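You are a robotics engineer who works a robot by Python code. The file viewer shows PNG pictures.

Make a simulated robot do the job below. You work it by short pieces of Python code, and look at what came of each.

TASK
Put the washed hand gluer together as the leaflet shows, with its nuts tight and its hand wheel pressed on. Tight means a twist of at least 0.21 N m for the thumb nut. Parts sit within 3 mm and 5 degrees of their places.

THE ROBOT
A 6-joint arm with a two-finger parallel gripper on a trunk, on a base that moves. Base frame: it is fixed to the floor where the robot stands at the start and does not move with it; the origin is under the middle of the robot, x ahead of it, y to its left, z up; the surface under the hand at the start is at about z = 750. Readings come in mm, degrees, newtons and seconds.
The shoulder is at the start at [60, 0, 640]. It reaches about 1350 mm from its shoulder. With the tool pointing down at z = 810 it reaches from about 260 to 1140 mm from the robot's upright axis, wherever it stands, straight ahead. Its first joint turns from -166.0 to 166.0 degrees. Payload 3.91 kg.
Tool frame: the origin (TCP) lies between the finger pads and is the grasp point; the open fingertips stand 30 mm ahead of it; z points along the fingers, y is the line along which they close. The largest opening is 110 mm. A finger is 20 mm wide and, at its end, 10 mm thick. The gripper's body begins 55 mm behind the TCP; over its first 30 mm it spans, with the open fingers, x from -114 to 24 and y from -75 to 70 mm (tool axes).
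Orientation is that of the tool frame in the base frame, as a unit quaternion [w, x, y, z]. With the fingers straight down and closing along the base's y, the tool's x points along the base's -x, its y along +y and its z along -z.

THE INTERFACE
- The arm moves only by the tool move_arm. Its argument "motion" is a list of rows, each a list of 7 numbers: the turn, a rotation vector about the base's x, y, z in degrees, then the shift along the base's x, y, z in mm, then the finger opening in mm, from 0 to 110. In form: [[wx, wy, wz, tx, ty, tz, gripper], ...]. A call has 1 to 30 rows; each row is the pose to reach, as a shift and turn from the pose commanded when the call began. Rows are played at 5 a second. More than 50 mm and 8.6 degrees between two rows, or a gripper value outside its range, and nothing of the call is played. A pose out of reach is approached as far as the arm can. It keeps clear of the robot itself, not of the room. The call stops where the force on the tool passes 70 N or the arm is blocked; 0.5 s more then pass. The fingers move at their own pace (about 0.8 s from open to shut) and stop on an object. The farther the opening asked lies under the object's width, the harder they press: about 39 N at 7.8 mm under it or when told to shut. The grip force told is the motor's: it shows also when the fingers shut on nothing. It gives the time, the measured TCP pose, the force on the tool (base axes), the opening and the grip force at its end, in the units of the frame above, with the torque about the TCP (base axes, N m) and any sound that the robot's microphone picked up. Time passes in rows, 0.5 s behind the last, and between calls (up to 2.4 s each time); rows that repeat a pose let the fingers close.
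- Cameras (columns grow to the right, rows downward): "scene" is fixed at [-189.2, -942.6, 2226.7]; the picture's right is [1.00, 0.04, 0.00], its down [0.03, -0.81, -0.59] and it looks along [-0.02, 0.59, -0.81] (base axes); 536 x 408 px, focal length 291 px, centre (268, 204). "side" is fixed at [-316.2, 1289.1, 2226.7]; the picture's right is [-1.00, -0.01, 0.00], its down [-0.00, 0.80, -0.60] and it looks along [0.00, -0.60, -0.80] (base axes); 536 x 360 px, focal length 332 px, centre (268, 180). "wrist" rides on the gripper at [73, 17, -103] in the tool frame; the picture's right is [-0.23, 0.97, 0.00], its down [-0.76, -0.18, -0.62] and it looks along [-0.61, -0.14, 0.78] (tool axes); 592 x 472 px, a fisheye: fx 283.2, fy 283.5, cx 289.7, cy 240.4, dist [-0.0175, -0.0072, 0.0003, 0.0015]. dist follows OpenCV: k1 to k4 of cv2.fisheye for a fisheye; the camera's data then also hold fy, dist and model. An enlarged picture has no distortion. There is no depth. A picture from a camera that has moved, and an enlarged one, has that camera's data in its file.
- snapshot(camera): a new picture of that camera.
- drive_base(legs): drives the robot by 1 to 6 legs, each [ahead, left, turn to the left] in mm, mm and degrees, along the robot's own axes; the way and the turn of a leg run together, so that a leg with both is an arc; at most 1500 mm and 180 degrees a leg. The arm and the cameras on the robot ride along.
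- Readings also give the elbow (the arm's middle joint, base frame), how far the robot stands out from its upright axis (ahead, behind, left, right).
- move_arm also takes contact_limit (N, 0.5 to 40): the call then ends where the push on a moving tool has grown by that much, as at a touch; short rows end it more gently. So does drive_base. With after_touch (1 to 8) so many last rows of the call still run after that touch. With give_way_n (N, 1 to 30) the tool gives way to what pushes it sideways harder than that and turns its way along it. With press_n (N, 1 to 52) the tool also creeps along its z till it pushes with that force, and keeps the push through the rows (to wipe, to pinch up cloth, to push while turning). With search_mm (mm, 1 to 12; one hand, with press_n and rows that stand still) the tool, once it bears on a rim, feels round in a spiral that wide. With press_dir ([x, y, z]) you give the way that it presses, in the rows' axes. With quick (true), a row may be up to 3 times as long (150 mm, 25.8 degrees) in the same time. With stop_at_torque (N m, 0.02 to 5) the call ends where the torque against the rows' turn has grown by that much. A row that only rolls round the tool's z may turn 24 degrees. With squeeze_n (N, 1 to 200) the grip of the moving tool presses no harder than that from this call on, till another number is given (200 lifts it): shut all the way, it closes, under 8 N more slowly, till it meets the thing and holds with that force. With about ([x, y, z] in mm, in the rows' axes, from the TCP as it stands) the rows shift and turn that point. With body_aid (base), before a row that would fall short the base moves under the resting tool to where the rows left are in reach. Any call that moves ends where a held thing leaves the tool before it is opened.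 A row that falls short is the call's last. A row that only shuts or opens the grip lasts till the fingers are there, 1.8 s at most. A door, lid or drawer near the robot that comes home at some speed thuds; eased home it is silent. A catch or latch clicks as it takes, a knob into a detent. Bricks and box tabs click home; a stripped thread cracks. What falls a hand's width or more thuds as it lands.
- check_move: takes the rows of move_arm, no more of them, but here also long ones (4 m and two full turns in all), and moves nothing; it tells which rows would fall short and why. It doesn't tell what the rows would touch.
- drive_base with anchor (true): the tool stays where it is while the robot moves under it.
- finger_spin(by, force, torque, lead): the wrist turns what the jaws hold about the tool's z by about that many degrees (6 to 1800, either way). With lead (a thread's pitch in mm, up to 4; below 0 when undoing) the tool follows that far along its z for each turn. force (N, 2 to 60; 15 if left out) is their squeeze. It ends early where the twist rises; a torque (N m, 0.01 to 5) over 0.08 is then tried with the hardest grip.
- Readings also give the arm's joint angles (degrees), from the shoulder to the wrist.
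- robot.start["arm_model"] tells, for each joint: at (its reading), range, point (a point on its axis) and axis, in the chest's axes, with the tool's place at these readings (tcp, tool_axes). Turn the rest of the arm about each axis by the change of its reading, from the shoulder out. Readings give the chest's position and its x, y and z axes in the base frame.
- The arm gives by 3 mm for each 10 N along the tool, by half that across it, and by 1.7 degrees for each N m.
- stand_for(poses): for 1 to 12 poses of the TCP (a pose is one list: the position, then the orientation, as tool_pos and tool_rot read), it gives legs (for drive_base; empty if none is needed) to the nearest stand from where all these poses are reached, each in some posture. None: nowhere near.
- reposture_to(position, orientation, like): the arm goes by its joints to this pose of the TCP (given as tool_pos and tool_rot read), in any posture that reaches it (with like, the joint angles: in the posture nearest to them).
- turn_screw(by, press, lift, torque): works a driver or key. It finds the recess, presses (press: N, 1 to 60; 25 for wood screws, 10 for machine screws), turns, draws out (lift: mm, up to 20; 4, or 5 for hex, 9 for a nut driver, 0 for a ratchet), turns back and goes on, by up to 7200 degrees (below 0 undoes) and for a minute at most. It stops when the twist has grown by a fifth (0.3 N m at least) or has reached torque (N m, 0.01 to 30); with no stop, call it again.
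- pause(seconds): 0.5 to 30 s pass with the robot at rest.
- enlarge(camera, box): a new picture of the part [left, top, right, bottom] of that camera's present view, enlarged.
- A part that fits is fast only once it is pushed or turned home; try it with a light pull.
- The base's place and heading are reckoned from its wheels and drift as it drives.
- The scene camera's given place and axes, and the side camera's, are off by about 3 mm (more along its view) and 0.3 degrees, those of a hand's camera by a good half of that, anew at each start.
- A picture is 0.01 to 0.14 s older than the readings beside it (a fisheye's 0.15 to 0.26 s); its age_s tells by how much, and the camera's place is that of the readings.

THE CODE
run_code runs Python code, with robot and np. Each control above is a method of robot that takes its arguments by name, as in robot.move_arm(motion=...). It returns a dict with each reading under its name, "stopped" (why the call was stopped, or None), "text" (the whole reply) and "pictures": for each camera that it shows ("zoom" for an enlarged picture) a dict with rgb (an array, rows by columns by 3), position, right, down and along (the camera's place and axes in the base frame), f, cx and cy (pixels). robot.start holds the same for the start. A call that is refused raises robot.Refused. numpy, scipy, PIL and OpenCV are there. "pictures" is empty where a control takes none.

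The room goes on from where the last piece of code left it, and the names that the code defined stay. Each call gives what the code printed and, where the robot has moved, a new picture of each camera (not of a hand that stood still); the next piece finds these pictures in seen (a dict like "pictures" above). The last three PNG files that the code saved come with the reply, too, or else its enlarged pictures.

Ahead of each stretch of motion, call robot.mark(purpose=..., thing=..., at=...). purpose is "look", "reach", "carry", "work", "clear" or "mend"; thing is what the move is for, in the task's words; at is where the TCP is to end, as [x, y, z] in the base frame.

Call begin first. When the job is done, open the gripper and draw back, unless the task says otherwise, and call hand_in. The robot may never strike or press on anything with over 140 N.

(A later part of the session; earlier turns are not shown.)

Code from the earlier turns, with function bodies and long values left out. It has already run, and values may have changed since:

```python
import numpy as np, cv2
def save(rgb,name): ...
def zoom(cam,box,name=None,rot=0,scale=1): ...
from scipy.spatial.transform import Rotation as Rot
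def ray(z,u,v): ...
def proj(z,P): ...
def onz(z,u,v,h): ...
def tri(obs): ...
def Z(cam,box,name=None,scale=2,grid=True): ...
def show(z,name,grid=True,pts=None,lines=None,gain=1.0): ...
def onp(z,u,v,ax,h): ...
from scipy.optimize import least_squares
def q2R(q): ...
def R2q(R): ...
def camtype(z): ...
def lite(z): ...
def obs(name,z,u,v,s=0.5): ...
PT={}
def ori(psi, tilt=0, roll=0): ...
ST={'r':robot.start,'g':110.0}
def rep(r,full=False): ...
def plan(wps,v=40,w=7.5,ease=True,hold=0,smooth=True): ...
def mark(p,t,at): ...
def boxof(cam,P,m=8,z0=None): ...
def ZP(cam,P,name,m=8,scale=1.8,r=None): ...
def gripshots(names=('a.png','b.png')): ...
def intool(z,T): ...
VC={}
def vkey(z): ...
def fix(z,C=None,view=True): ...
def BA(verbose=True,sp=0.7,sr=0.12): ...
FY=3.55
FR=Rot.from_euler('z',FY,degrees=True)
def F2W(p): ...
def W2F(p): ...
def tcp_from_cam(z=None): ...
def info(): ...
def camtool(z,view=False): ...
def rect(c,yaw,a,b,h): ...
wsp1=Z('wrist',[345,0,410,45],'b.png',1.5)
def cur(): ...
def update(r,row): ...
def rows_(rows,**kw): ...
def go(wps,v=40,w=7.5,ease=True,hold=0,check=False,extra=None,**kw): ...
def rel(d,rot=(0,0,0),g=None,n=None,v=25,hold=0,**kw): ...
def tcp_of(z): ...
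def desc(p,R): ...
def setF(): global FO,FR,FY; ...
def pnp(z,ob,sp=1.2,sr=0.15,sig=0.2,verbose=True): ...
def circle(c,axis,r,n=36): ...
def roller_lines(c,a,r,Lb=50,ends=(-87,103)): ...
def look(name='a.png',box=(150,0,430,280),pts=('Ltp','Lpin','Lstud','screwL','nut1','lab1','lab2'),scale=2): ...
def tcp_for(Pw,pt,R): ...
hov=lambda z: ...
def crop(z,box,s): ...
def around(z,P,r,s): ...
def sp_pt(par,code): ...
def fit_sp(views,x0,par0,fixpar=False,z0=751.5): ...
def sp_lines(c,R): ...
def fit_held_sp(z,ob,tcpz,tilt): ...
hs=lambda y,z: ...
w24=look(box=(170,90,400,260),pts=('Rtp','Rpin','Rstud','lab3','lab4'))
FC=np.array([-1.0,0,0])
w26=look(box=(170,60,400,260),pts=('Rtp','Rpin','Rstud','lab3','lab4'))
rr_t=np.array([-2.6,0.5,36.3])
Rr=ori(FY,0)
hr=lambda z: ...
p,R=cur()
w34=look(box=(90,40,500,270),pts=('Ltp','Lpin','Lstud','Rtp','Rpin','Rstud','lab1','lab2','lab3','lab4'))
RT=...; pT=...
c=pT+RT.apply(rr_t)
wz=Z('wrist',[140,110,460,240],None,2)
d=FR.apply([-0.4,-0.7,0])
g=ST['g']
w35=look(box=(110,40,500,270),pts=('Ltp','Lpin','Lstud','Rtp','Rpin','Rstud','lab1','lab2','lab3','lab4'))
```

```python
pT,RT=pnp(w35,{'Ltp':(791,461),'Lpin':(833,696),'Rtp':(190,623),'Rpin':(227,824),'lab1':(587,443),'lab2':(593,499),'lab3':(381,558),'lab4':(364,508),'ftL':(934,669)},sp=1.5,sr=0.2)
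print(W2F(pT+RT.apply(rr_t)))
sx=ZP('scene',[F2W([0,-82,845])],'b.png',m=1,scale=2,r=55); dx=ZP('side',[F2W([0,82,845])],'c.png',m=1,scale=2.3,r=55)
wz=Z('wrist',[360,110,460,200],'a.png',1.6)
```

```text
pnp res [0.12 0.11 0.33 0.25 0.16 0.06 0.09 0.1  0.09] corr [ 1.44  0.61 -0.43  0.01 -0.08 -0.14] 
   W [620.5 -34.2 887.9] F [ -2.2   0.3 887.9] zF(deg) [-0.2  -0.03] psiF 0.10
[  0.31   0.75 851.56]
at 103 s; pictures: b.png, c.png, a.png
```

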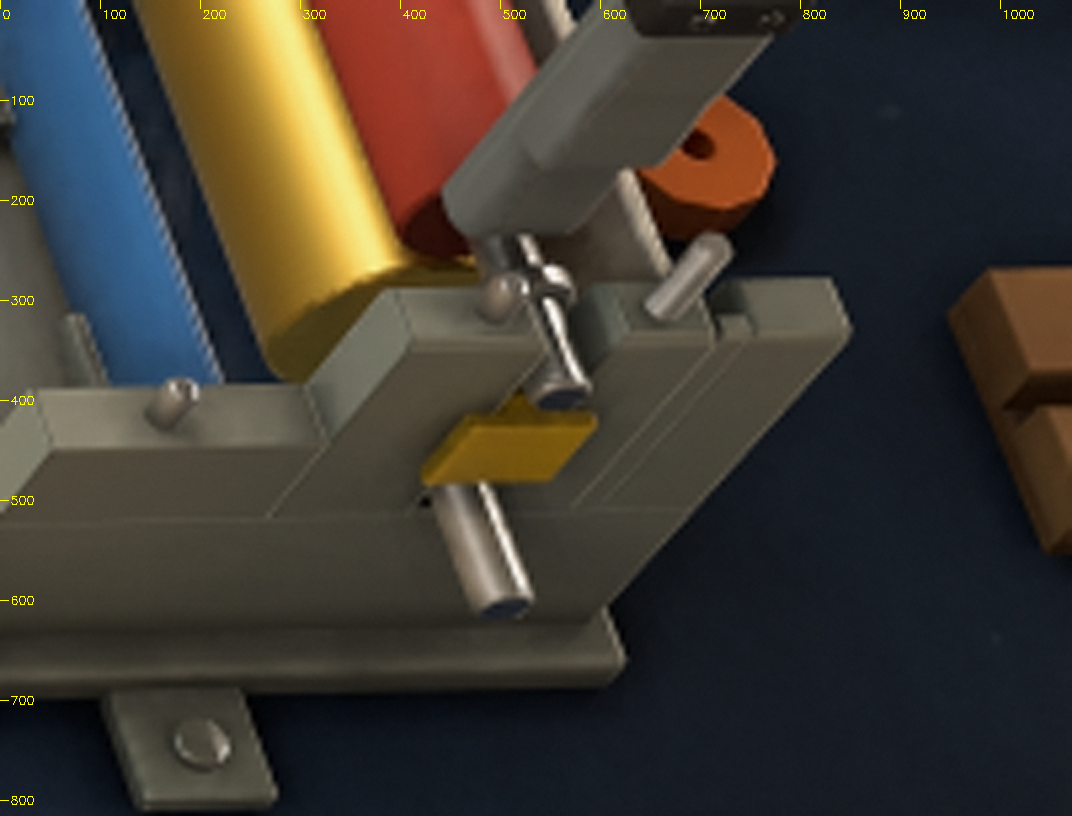

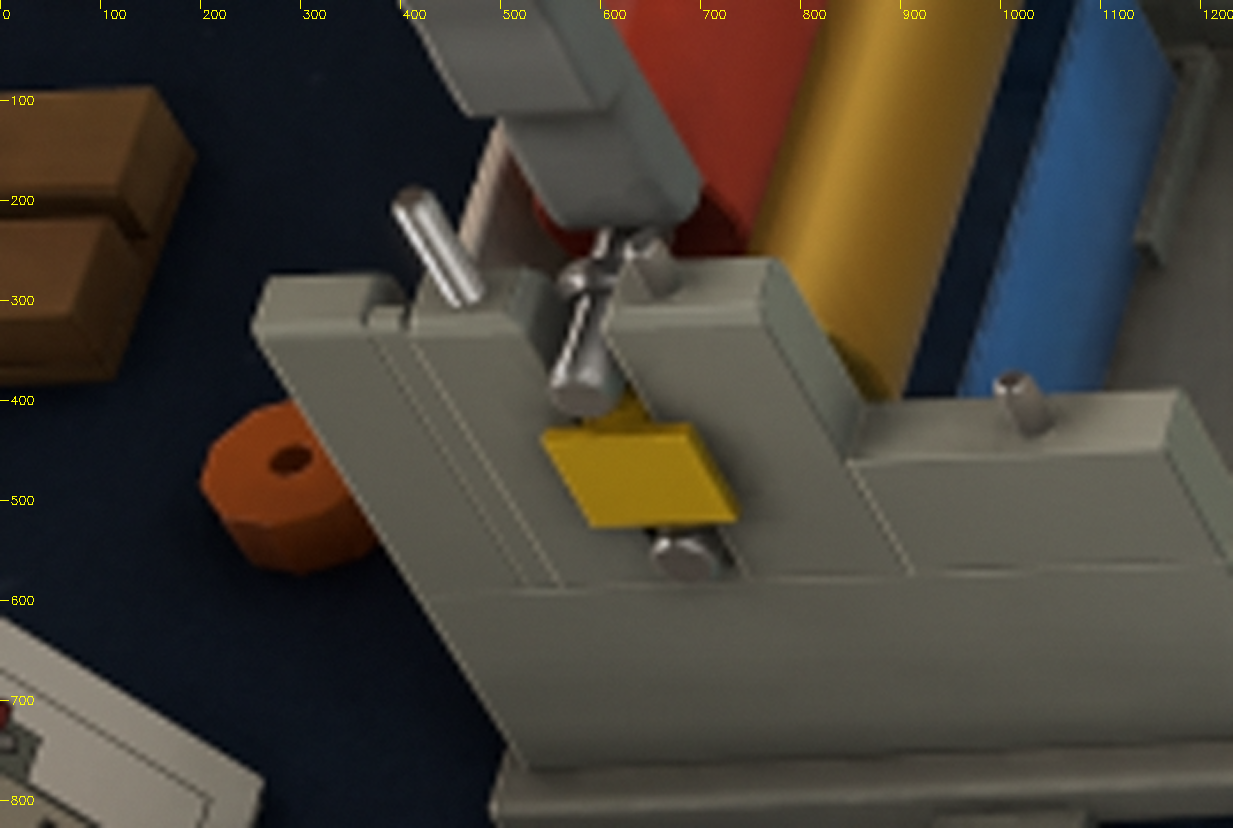

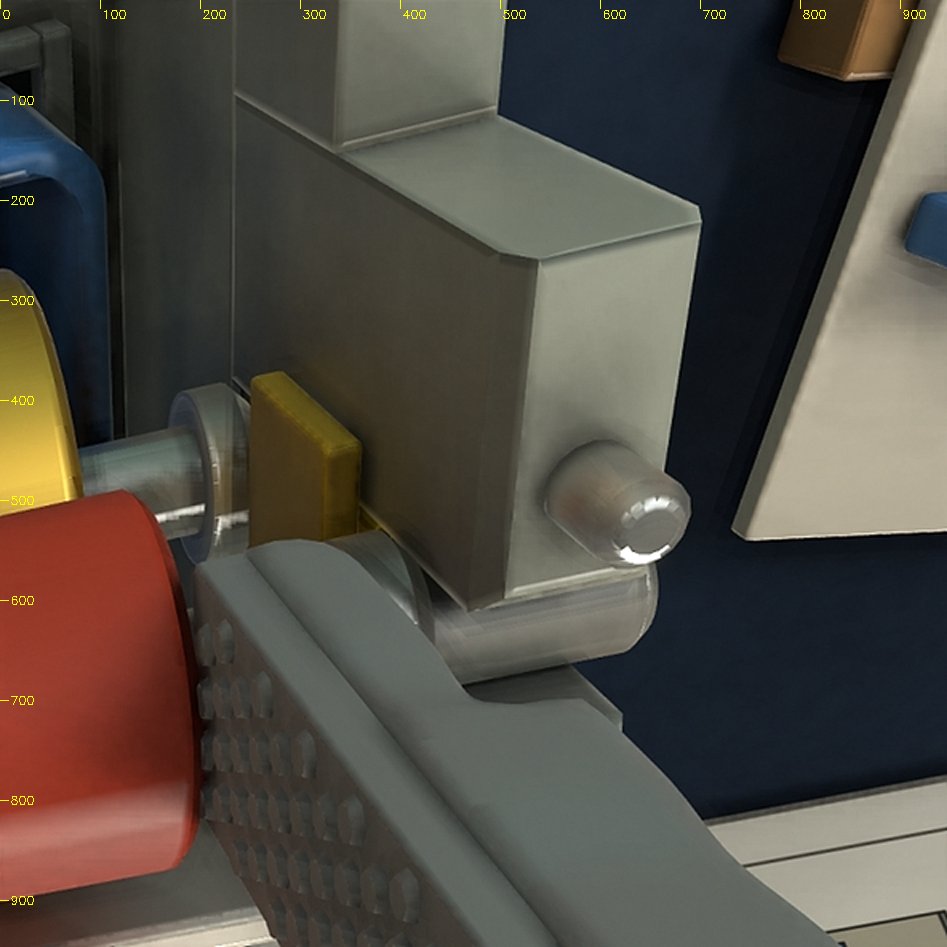

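```python
def onFy(z,u,v,y):
    o,d=ray(z,u,v); o=W2F(o); d=FR.inv().apply(d); return o+d*(y-o[1])/d[1]
SX=fix(sx); DX=fix(dx)
for nm,u,v,y in [('Lpin',641,243,76),('Lstud',412,199,76),('slot bottom',745,577,82),('wall top',420,333,82),('red end',582,397,85.7),('yel end',686,558,86),('fl top',615,436,85.6),('fl bot',665,524,85.6)]: print('L',nm,onFy(DX,u,v,y).round(1))
for nm,u,v,y in [('Rpin',513,281,-76),('Rstud',714,246,-76),('slot bottom',412,514,-82),('wall top',480,345,-82),('red end',562,398,-84.3),('yel end',506,606,-103),('fl top',530,425,-85.6),('fl bot',490,483,-85.6)]: print('R',nm,onFy(SX,u,v,y).round(1))
```

```text
L Lpin [-14.6  76.  873.1]
L Lstud [ 14.5  76.  884.5]
L slot bottom [ -5.   82.  804.8]
L wall top [ 21.  82. 862.]
L red end [  0.7  85.7 850.5]
L yel end [ -0.6  86.  814. ]
L fl top [ -0.6  85.6 841.5]
L fl bot [ -0.3  85.6 821.5]
R Rpin [-14.8 -76.  874.2]
R Rstud [ 14.6 -76.  884.5]
R slot bottom [ -4.3 -82.  804.6]
R wall top [-17.8 -82.  863.3]
R red end [  1.8 -84.3 848.7]
R yel end [   2.9 -103.   809.6]
R fl top [ -1.1 -85.6 841.9]
R fl bot [  0.7 -85.6 821.7]
at 103 s; pictures: none, as the robot has not moved
```

```python
mark('clear','red roller',[620,-35,925])
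rows_([[0,0,0,0,0,-1.2,88],[0,0,0,0,0,-1.2,106],[0,0,0,0,0,-1.2,106],[0,0,0,0,0,12,106],[0,0,0,0,0,36,106]])
wb=look('b.png',box=(110,40,480,260),pts=('Ltp','Lpin','Lstud','Rtp','Rpin','Rstud'))
cc=(PT['cap2a']+PT['cap2b'])/2; dd=PT['cap2b']-PT['cap2a']; cy=np.degrees(np.arctan2(dd[1],dd[0])); print(cc,cy)
gc_=np.array([cc[0],cc[1],783.])
mark('reach','green cap 1',gc_)
go([((700,-90,925),ori(-20),70),(gc_+[-12,8,90],ori(cy+2),40),(gc_+[0,0,55],ori(cy),36),(gc_+[0,0,25],None,36)],v=[35,38,22,15])
w36=Z('wrist',[200,90,390,260],None,2)
def cap_lines(c,R,h=12):
    out=[[[-32,-10,h],[32,-10,h],[32,10,h],[-32,10,h],[-32,-10,h]],[[-32,-10,0],[-32,10,0]]]
    out=[np.array(c)+R.apply(np.array(o,float)) for o in out]
    return out+[circle(np.array(c)+R.apply([s*14.6,0,h]),R.apply([0,0,1]),4) for s in (-1,1)]
show(fix(w36),'a.png',lines=cap_lines([cc[0],cc[1],750.8],Rot.from_euler('z',cy,degrees=True)))
```

```text
stop: None | t 105.0 pos [617.2 -35.8 923.8] z [-0.  0. -1.] psi 3.6 F [0.6, -0.2, -0.6] T [-0.01, 0.04, 0.01] gap 106.4 gf 0.1 J [  4.  -3.   0. 108.   0.  74.  -7.]
    ["joints allow a turn about the tool's z of: [180.0, -160.0]"]
   meas-est [-1.2 -1.4  0.8] [-0.03 -0.03 -0.08]
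   est [619.2 -35.7 923.5] F [ -3.5  -1.1 923.5]
{'Ltp': (820, 436), 'Lpin': (858, 644), 'Lstud': (866, 768), 'Rtp': (278, 586), 'Rpin': (310, 768), 'Rstud': (344, 871)}
[ 799.8  -156.01  762.79] -44.38946878312073
stop: None | t 107.6 pos [ 799.3 -157.4  808.5] z [ 0.01  0.   -1.  ] psi -44.4 F [-0.5, -0.2, 0.3] T [-0.01, 0.0, 0.0] gap 36.5 gf 0.0 J [12. 18.  0. 95.  0. 66. 32.]
    ["joints allow a turn about the tool's z of: [140.0, -200.0]"]
   meas-est [-0.6 -1.8  0.2] [ 0.11 -0.29 -0.08]
   est [ 799.6 -156.6  808.1] F [ 169.  -133.   808.1]
at 108 s; pictures: scene, wrist, side, b.png, a.png
```

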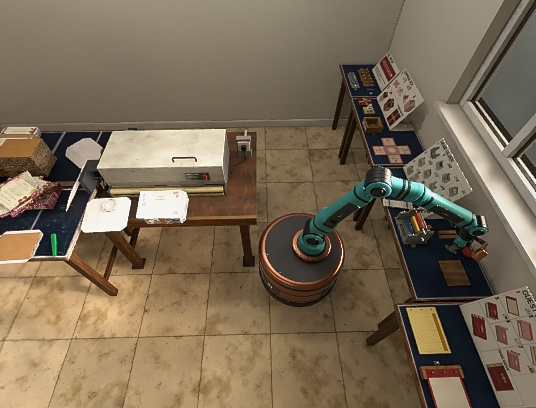

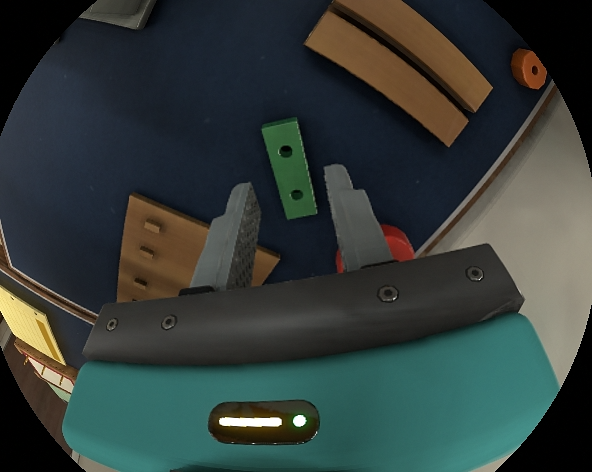

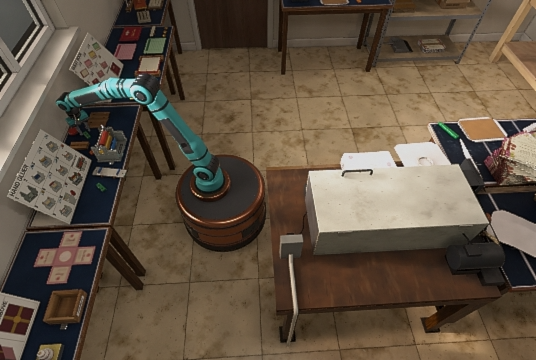

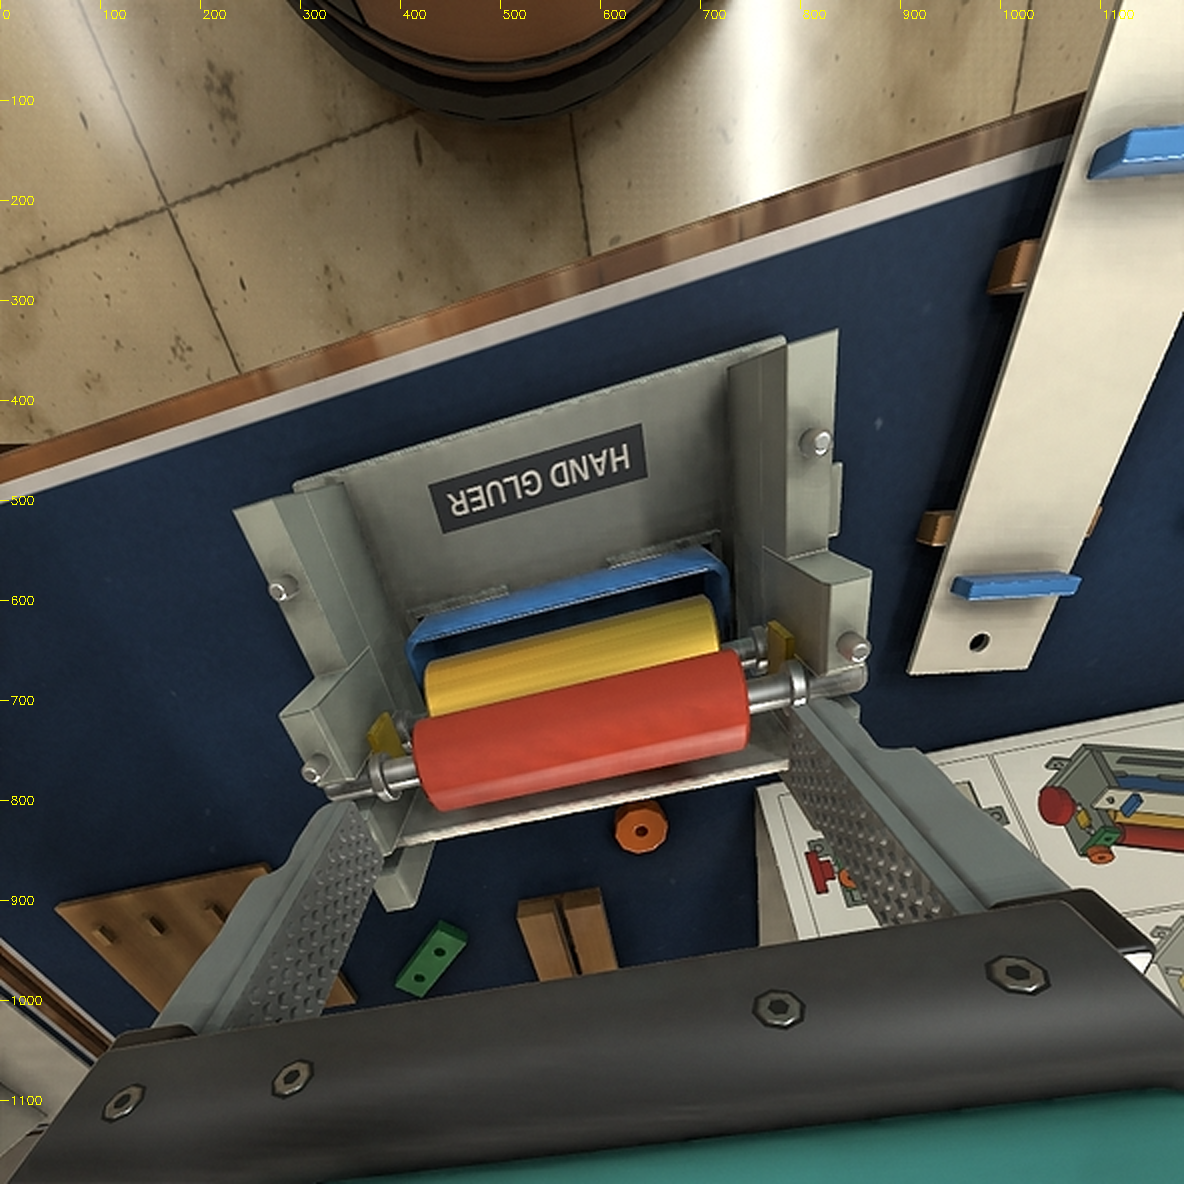

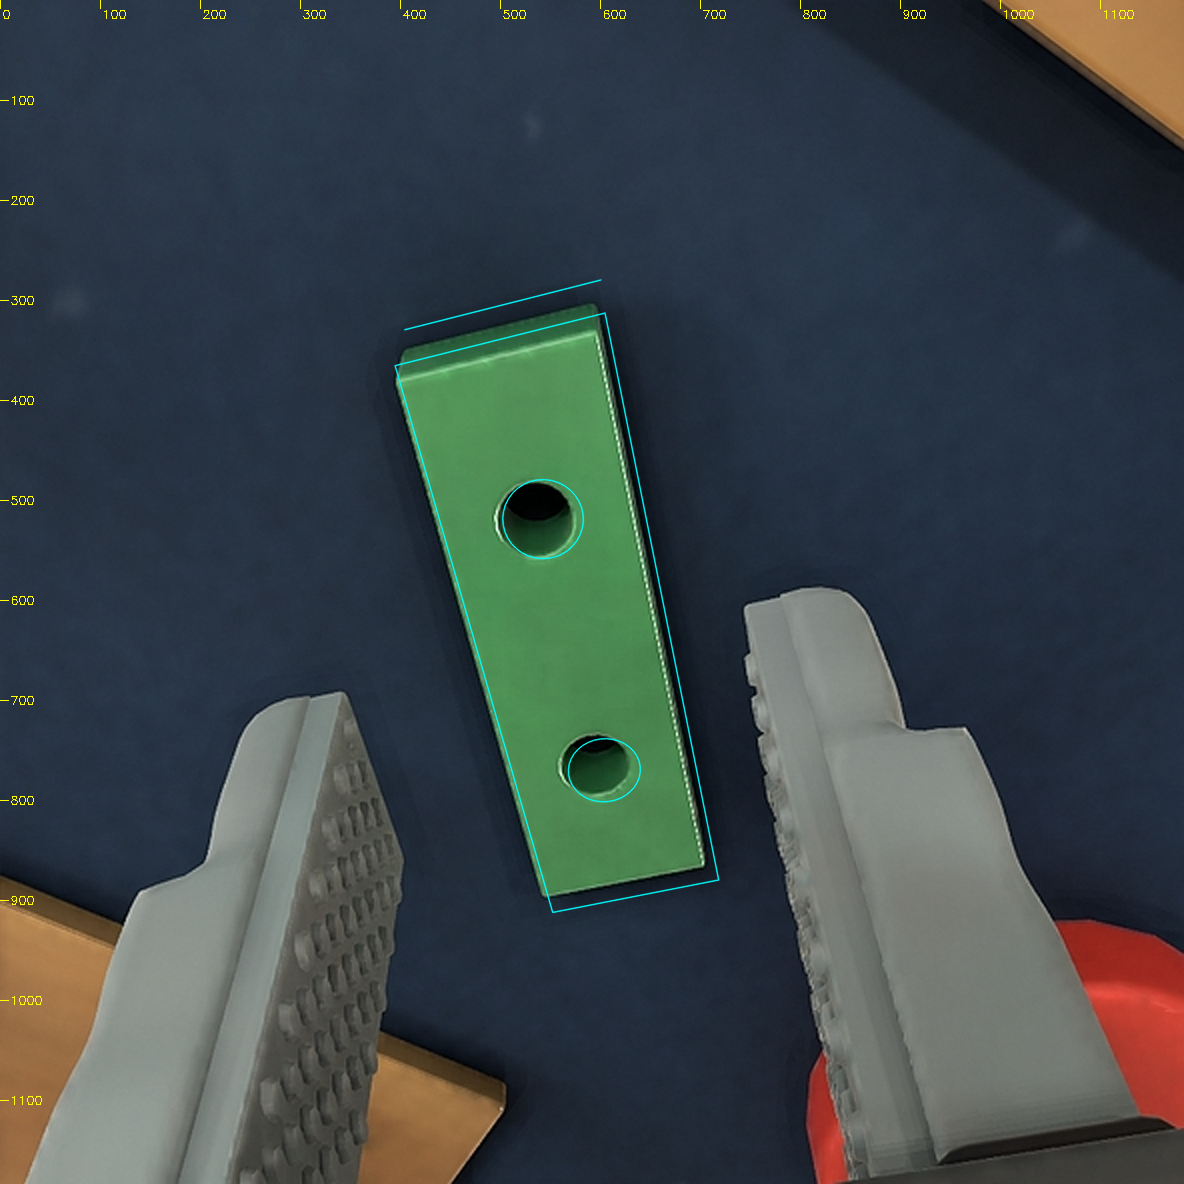

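```python
def cap_in_view(z,a,b):
    W=fix(z); pT,RT=tcp_of(z)
    h=760.5; 
    L=np.linalg.norm(onz(W,*a,h)-onz(W,*b,h)); hs_=W['position'][2]-(W['position'][2]-h)*29.15/L
    A,B=onz(W,*a,hs_),onz(W,*b,hs_); c=(A+B)/2; yw=np.degrees(np.arctan2(B[1]-A[1],B[0]-A[0]))
    M=RT.as_matrix(); psi=np.degrees(np.arctan2(-M[0,1],M[1,1]))
    print('top z by scale',hs_,'centre',c,'yaw',yw,'psi',psi,'tcp',pT); return c,yw-psi,pT,RT
c,dy,pT,RT=cap_in_view(w36,(536,519),(596,765))
W=fix(w36); print([RT.inv().apply(onz(W,u,v,c[2])-c).round(1) for u,v in [(397,381),(598,331),(704,865),(543,896),(496,521),(577,517)]], RT.inv().apply(onz(W,594,304,c[2]-10)-c))
d=np.array([c[0],c[1],783])-(pT+RT.apply(FC)); print(d)
```

```text
top z by scale 759.6063209357931 centre [ 799.82 -157.39  759.61] yaw -44.557723611158934 psi -44.52245288263307 tcp [ 799.13 -158.22  807.89]
[array([30.7, -9.8, -0.1]), array([30.7,  9.9, -0. ]), array([-30.8,   9.7,   0.1]), array([-30.7, -10. ,   0. ]), array([15.3, -4. , -0.1]), array([13.8,  4.1, -0. ])] [30.69  9.71  9.97]
[ -0.02   1.53 -24.89]
at 108 s; pictures: none, as the robot has not moved
```

```python
d=[-0.2,0.6,-25.2]
rows_([[0,0,0,d[0]/2,d[1]/2,-12,33],[0,0,0,*d,29],[0,0,0,*d,28],[0,0,0,*d,8],[0,0,0,*d,8]],squeeze_n=28)
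w37=Z('wrist',[220,110,370,260],'a.png',2)
```

```text
stop: None | t 109.9 pos [ 799.9 -154.8  781.8] z [-0. -0. -1.] psi -44.3 F [-0.2, -0.1, -0.2] T [0.0, -0.01, 0.0] gap 19.0 gf 23.1 J [12. 19.  0. 96. -0. 64. 33.]
    ['mean force: [0.0, -0.05, -0.01]', "joints allow a turn about the tool's z of: [140.0, -200.0]"]
   meas-est [ 0.8 -0.1 -0.7] [-0.08  0.17  0.03]
   est [ 799.6 -156.   782.7] F [ 169.  -132.4  782.7]
at 110 s; pictures: scene, wrist, side, a.png
```

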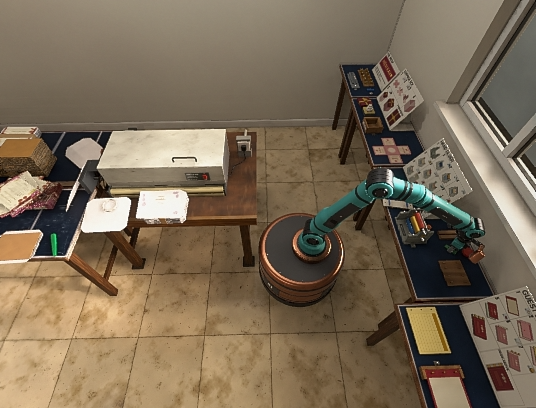

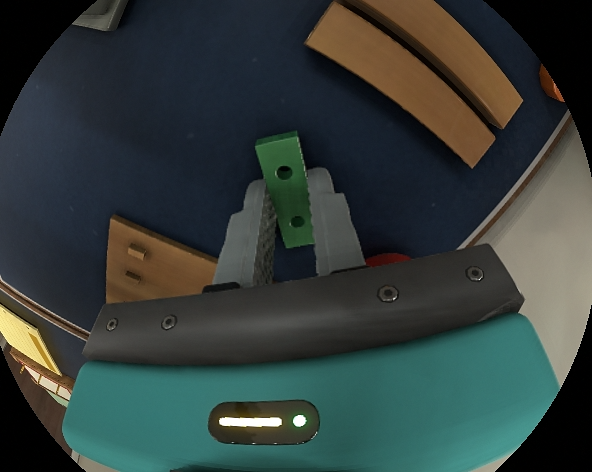

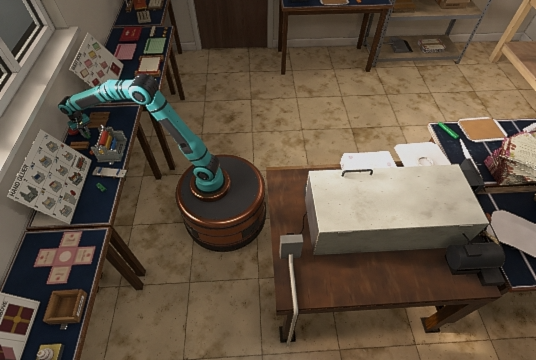

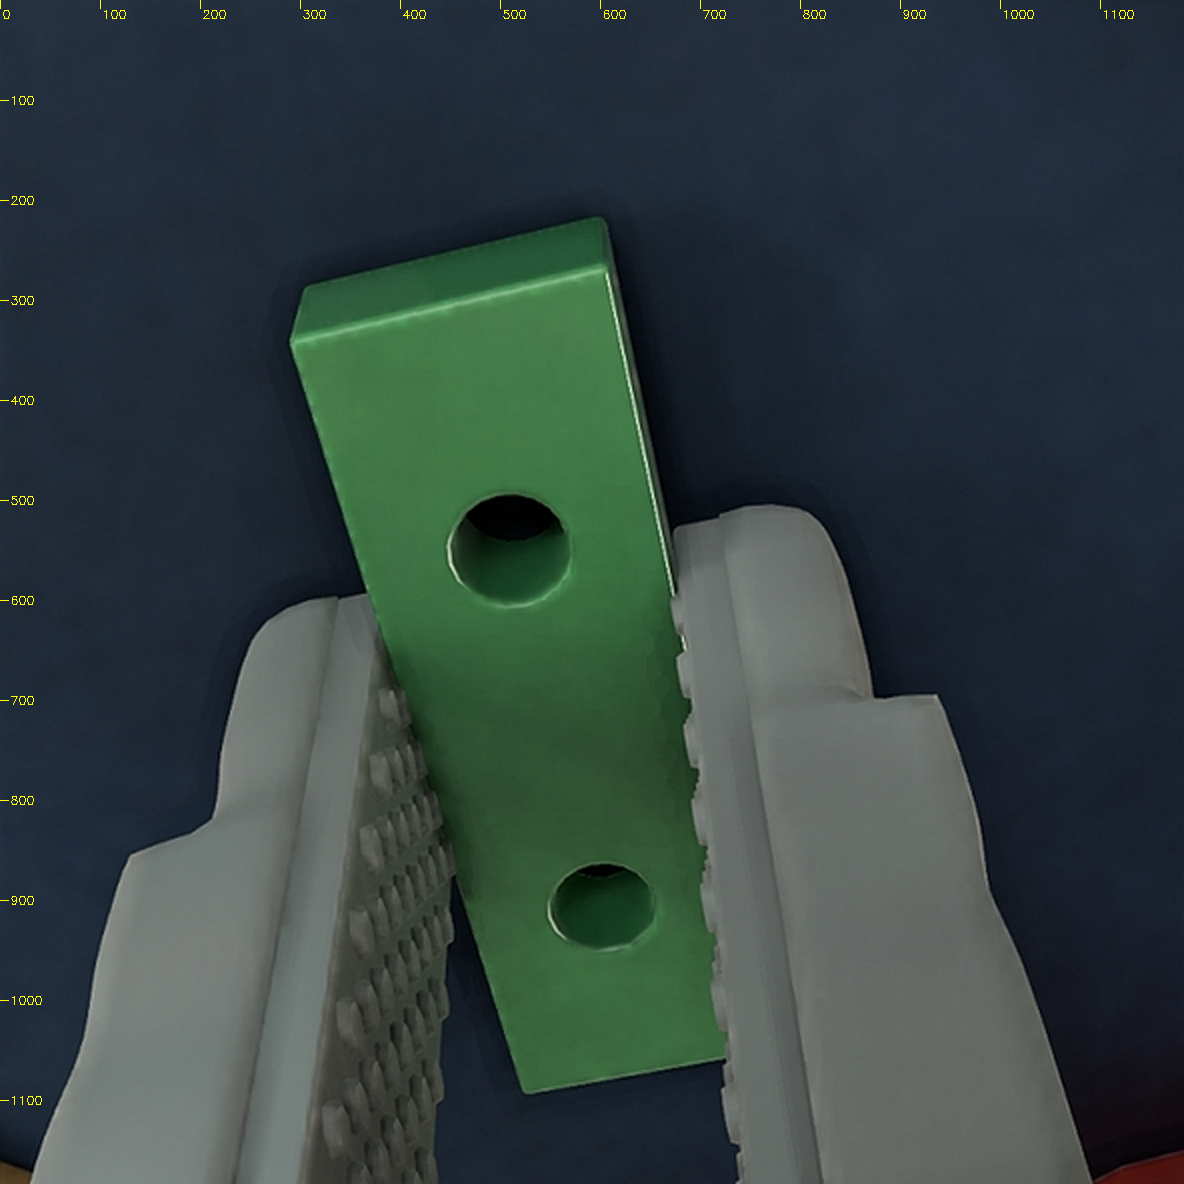

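```python
def held_cap(z,a,b,corners):
    C=camtool(z)
    mod=[(14.58,0),(-14.58,0),(30.7,-9.85),(30.7,9.85),(-30.7,-9.9)]; uv=[a,b]+corners
    def f(x):
        R=Rot.from_euler('zy',[x[3],x[4]],degrees=True)
        return np.concatenate([np.cross(x[:3]+R.apply([m[0],m[1],0])-ray(C,*q)[0],ray(C,*q)[1])/0.15 for m,q in zip(mod,uv)]+[[x[4]/0.5]])
    r=least_squares(f,[0,0,22,0,0]); print('cap top centre in tool',r.x,'cost',r.cost); return r.x[:3],r.x[3]
ct,cyaw=held_cap(w37,(510,549),(602,906),[(291,342),(608,266),(525,1093)])
Rc_=ori(FY+cyaw,0)
hc=lambda y,z: tcp_for(F2W([0,y,z+10]),ct,Rc_)
mark('carry','green cap 1',hc(-76,862))
p,R=cur()
go([(p+[0,0,40],None,None),((750,-145,885),ori(-28),None),((675,-118,932),ori(-5),None),(hc(-76,903)+[6,0,0],Rc_,None),(hc(-76,897),None,None),(hc(-76,888.5),None,None)],v=[25,38,38,25,8,6])
w38=look(box=(170,40,420,260),pts=('Rtp','Rpin','Rstud','lab3','lab4'))
```

```text
cap top centre in tool [ 0.55  0.47 19.4   0.05 -0.11] cost 0.9192899427361143
stop: None | t 112.8 pos [ 628.  -109.6  919.5] z [ 0. -0. -1.] psi 3.3 F [-0.3, 0.0, -0.1] T [-0.04, -0.02, -0.04] gap 19.0 gf 23.3 J [ 11.  -1.   0. 107.  -0.  74. -14.]
    ["joints allow a turn about the tool's z of: [180.0, -150.0]"]
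   meas-est [0.3 0.4 1.3] [-0.13 -0.01 -0.29]
   est [ 628.  -110.6  918.2] F [  0.6 -76.4 918.2]
{'Rtp': (484, 365), 'Rpin': (546, 712), 'Rstud': (589, 912), 'lab3': (676, 300), 'lab4': (663, 204)}
at 113 s; pictures: scene, wrist, side, a.png
```

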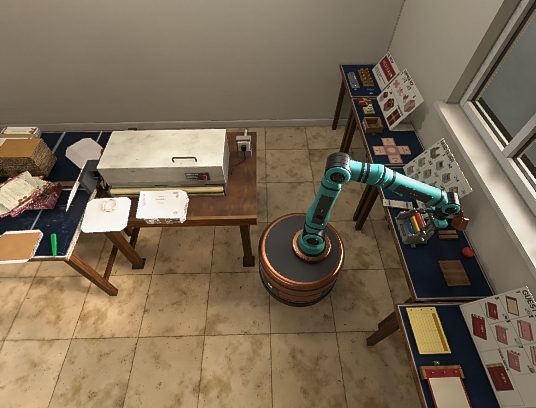

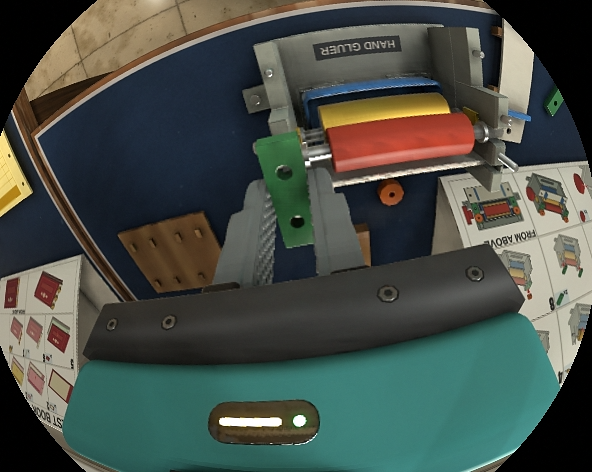

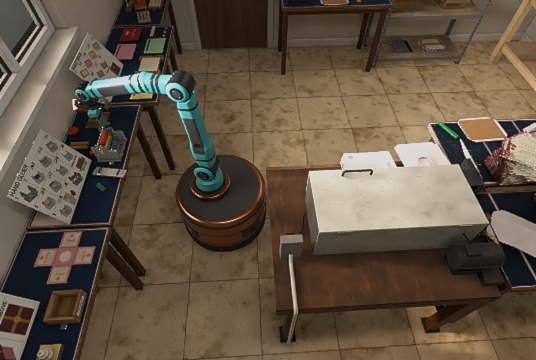

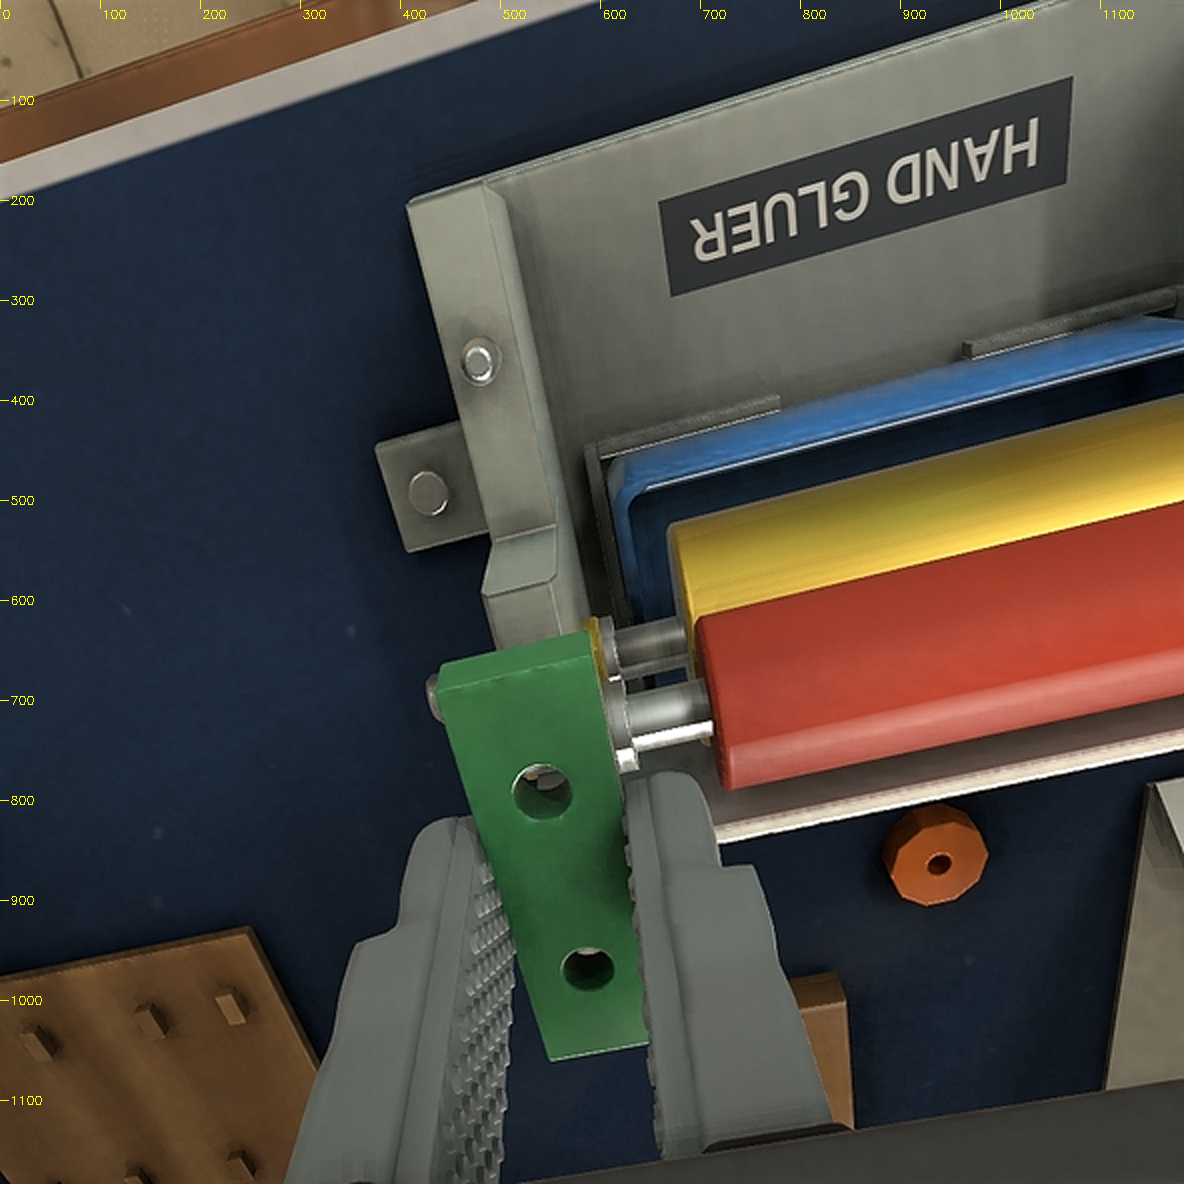

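```python
w39=look(box=(430,25,540,190),pts=('Ltp','Lpin','Lstud','lab1','lab2','nut1'))
sx=ZP('scene',[F2W([0,-76,880])],'b.png',m=1,scale=2,r=55)
```

```text
{'Ltp': (522, 695), 'Lpin': (567, 944), 'Lstud': (553, 1097), 'lab1': (200, 715), 'lab2': (194, 781), 'nut1': (115, 1202)}
at 113 s; pictures: a.png, b.png
```

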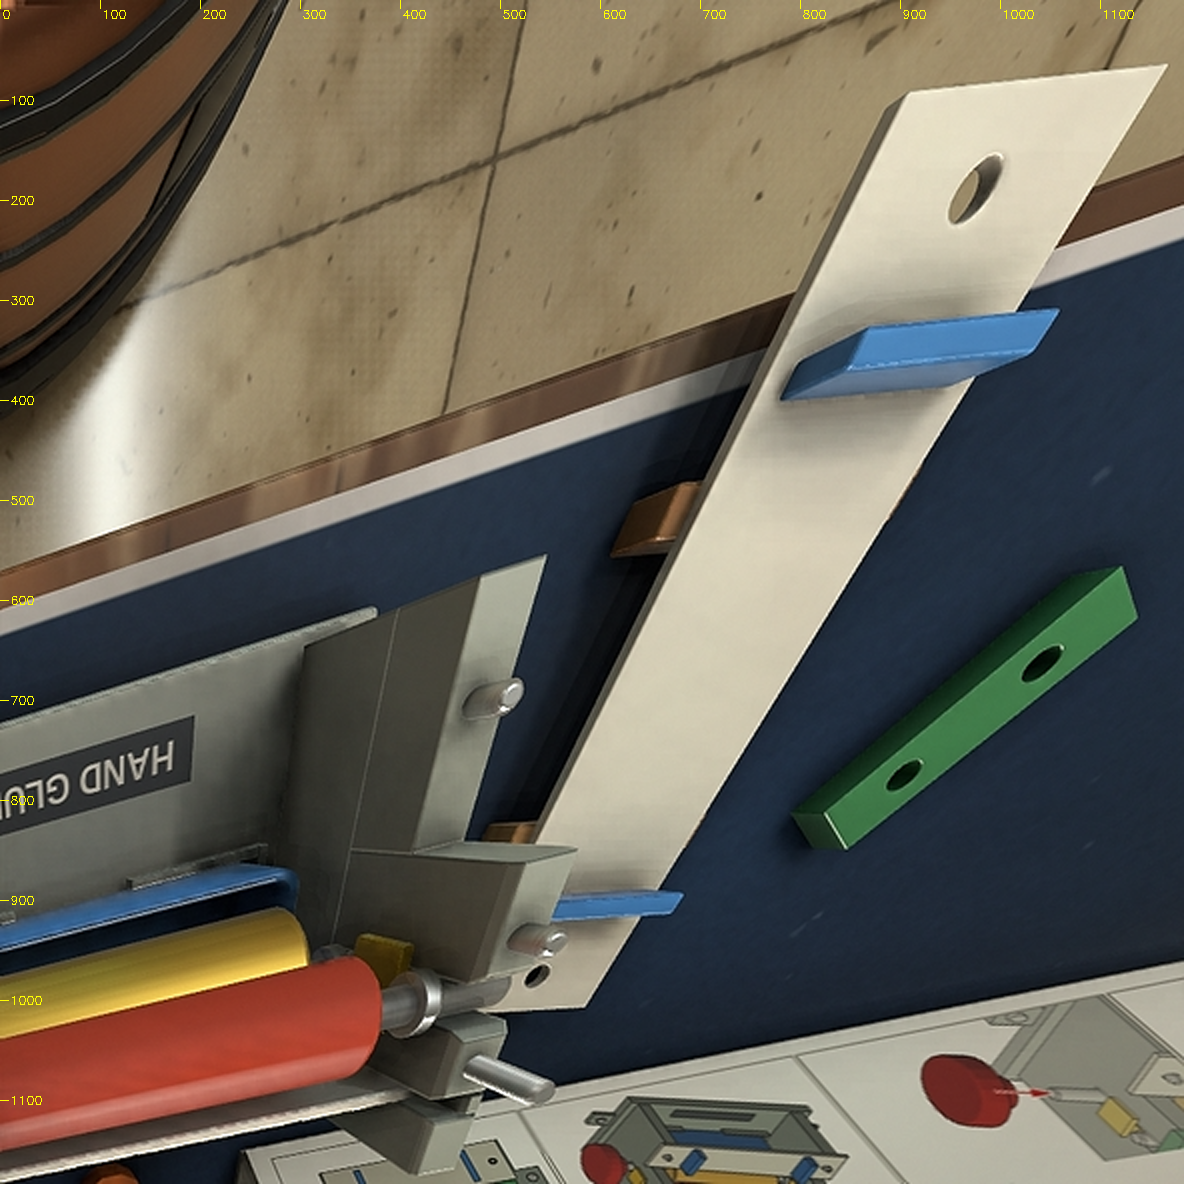

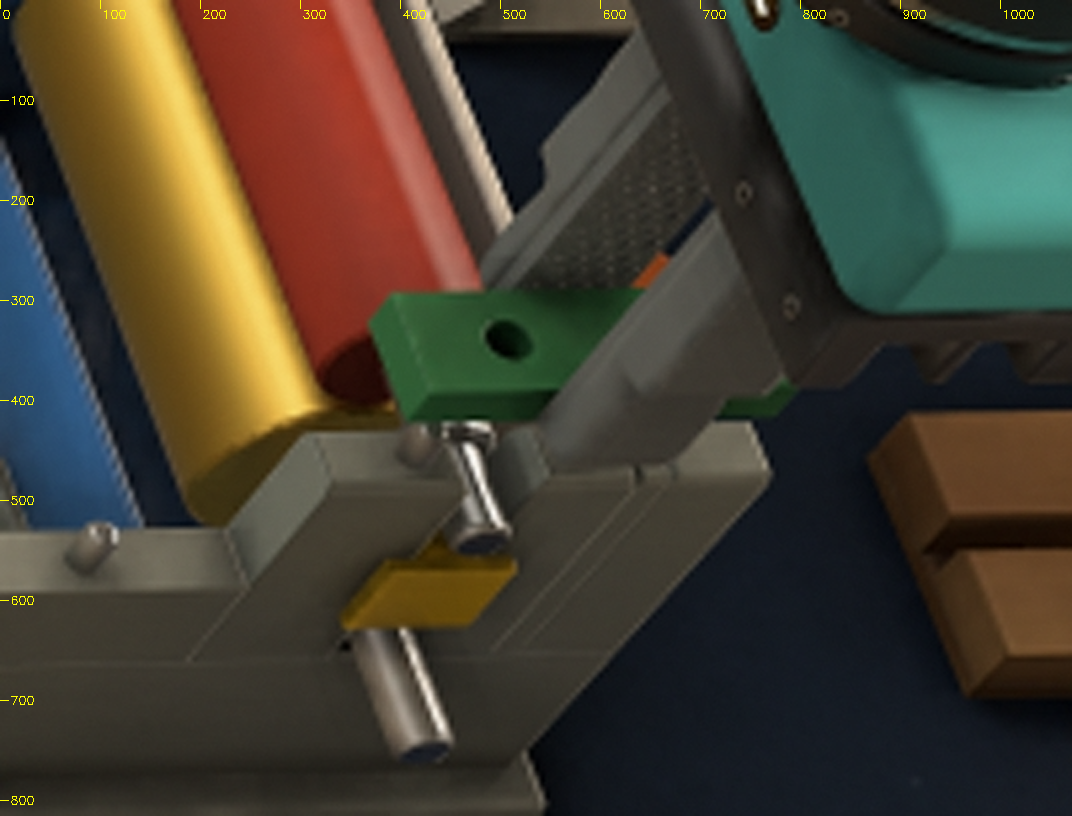

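```python
def pnp2(sets,sp=1.5,sr=0.2):
    z=sets[0][0]; k=vkey(z)
    def f(x):
        VC[k]=x; e=[]
        for zz,ob,sig in sets:
            zf=fix(zz)
            for n,(u,v) in ob.items():
                o,d=ray(zf,u,v); e.append(np.cross((PT[n] if isinstance(n,str) else np.array(n))-o,d)/sig)
        return np.concatenate(e+[x/np.array([sp]*3+[sr]*3)])
    r=least_squares(f,np.zeros(6)); e=f(r.x); p,R=tcp_of(z)
    print('res/sig',np.linalg.norm(e[:-6].reshape(-1,3),axis=1).round(1),'corr',r.x.round(2),'\n  ',desc(p,R)); return p,R
PT['screwR']=tri([(fix(w24),485,403),(fix(w26),459,544),(fix(wsp1),*proj(fix(wsp1),F2W([-30,-102,759])))])[0] if False else onz(fix(w24),485,403,758.9)
print(W2F(PT['screwR']),W2F(PT['screwL']))
pT,RT=pnp2([(w38,{'Rtp':(478,363),'lab3':(671,297),'lab4':(659,201),'lab1':(1073,77),'lab2':(1067,183),'nut1':(939,863),'screwR':(428,492)},0.2),(w39,{'Ltp':(513,692),'Lpin':(558,941),'Lstud':(545,1092),'ftL':(537,975),'ftR':(975,188)},0.3)])
for s in (1,-1): print(W2F(pT+RT.apply(ct+[s*14.58,0,10])))
print(W2F(tri([(fix(sx),508,339),(fix(w38),542,792)])[0]))
```

```text
[ -29.52 -101.81  758.9 ] [-29.6  102.   758.88]
res/sig [1.5 0.7 1.  1.7 2.1 0.9 1.5 1.3 0.5 0.9 0.  0.7] corr [ 0.8   1.12 -1.09 -0.06  0.03 -0.01] 
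   W [ 629.  -110.1  920.6] F [  1.6 -76.  920.6] zF(deg) [ 0.06 -0.14] psiF -0.24
[-13.48 -75.58 891.15]
[ 15.68 -75.7  891.18]
[-13.86 -75.57 901.37]
at 113 s; pictures: none, as the robot has not moved
```

```python
d=FR.apply([-0.9,-0.2,0]); g=ST['g']
r=rows_([[0,0,0.15,d[0],d[1],-k,g] for k in (2,4,6,8,10,13,16,19,22,25,27,29,31,33)],contact_limit=6)
w40=look(box=(170,40,420,260),pts=('Rtp','Rpin','Rstud','lab3','lab4'))
```

```text
stop: stopped in row 13: the force on the tool changed by as much as was asked; the commanded pose now lies on the row's line, as far along as the tool got | t 115.9 pos [ 626.  -109.   893.3] z [ 0. -0. -1.] psi 3.8 F [1.0, 1.4, 1.7] T [-0.05, -0.01, -0.07] gap 19.0 gf 23.1 J [ 11.  -0.   0. 109.  -0.  71. -15.]
    ["joints allow a turn about the tool's z of: [180.0, -150.0]", "stopped in row 13: the force on the tool changed by as much as was asked; the commanded pose now lies on the row's line, as far along as the tool got"]
   est [ 626.4 -110.7  893.2] F [ -1.1 -76.4 893.2]
{'Rtp': (489, 399), 'Rpin': (558, 796), 'Rstud': (604, 1018), 'lab3': (699, 319), 'lab4': (686, 215)}
at 116 s; pictures: scene, wrist, side, a.png
```

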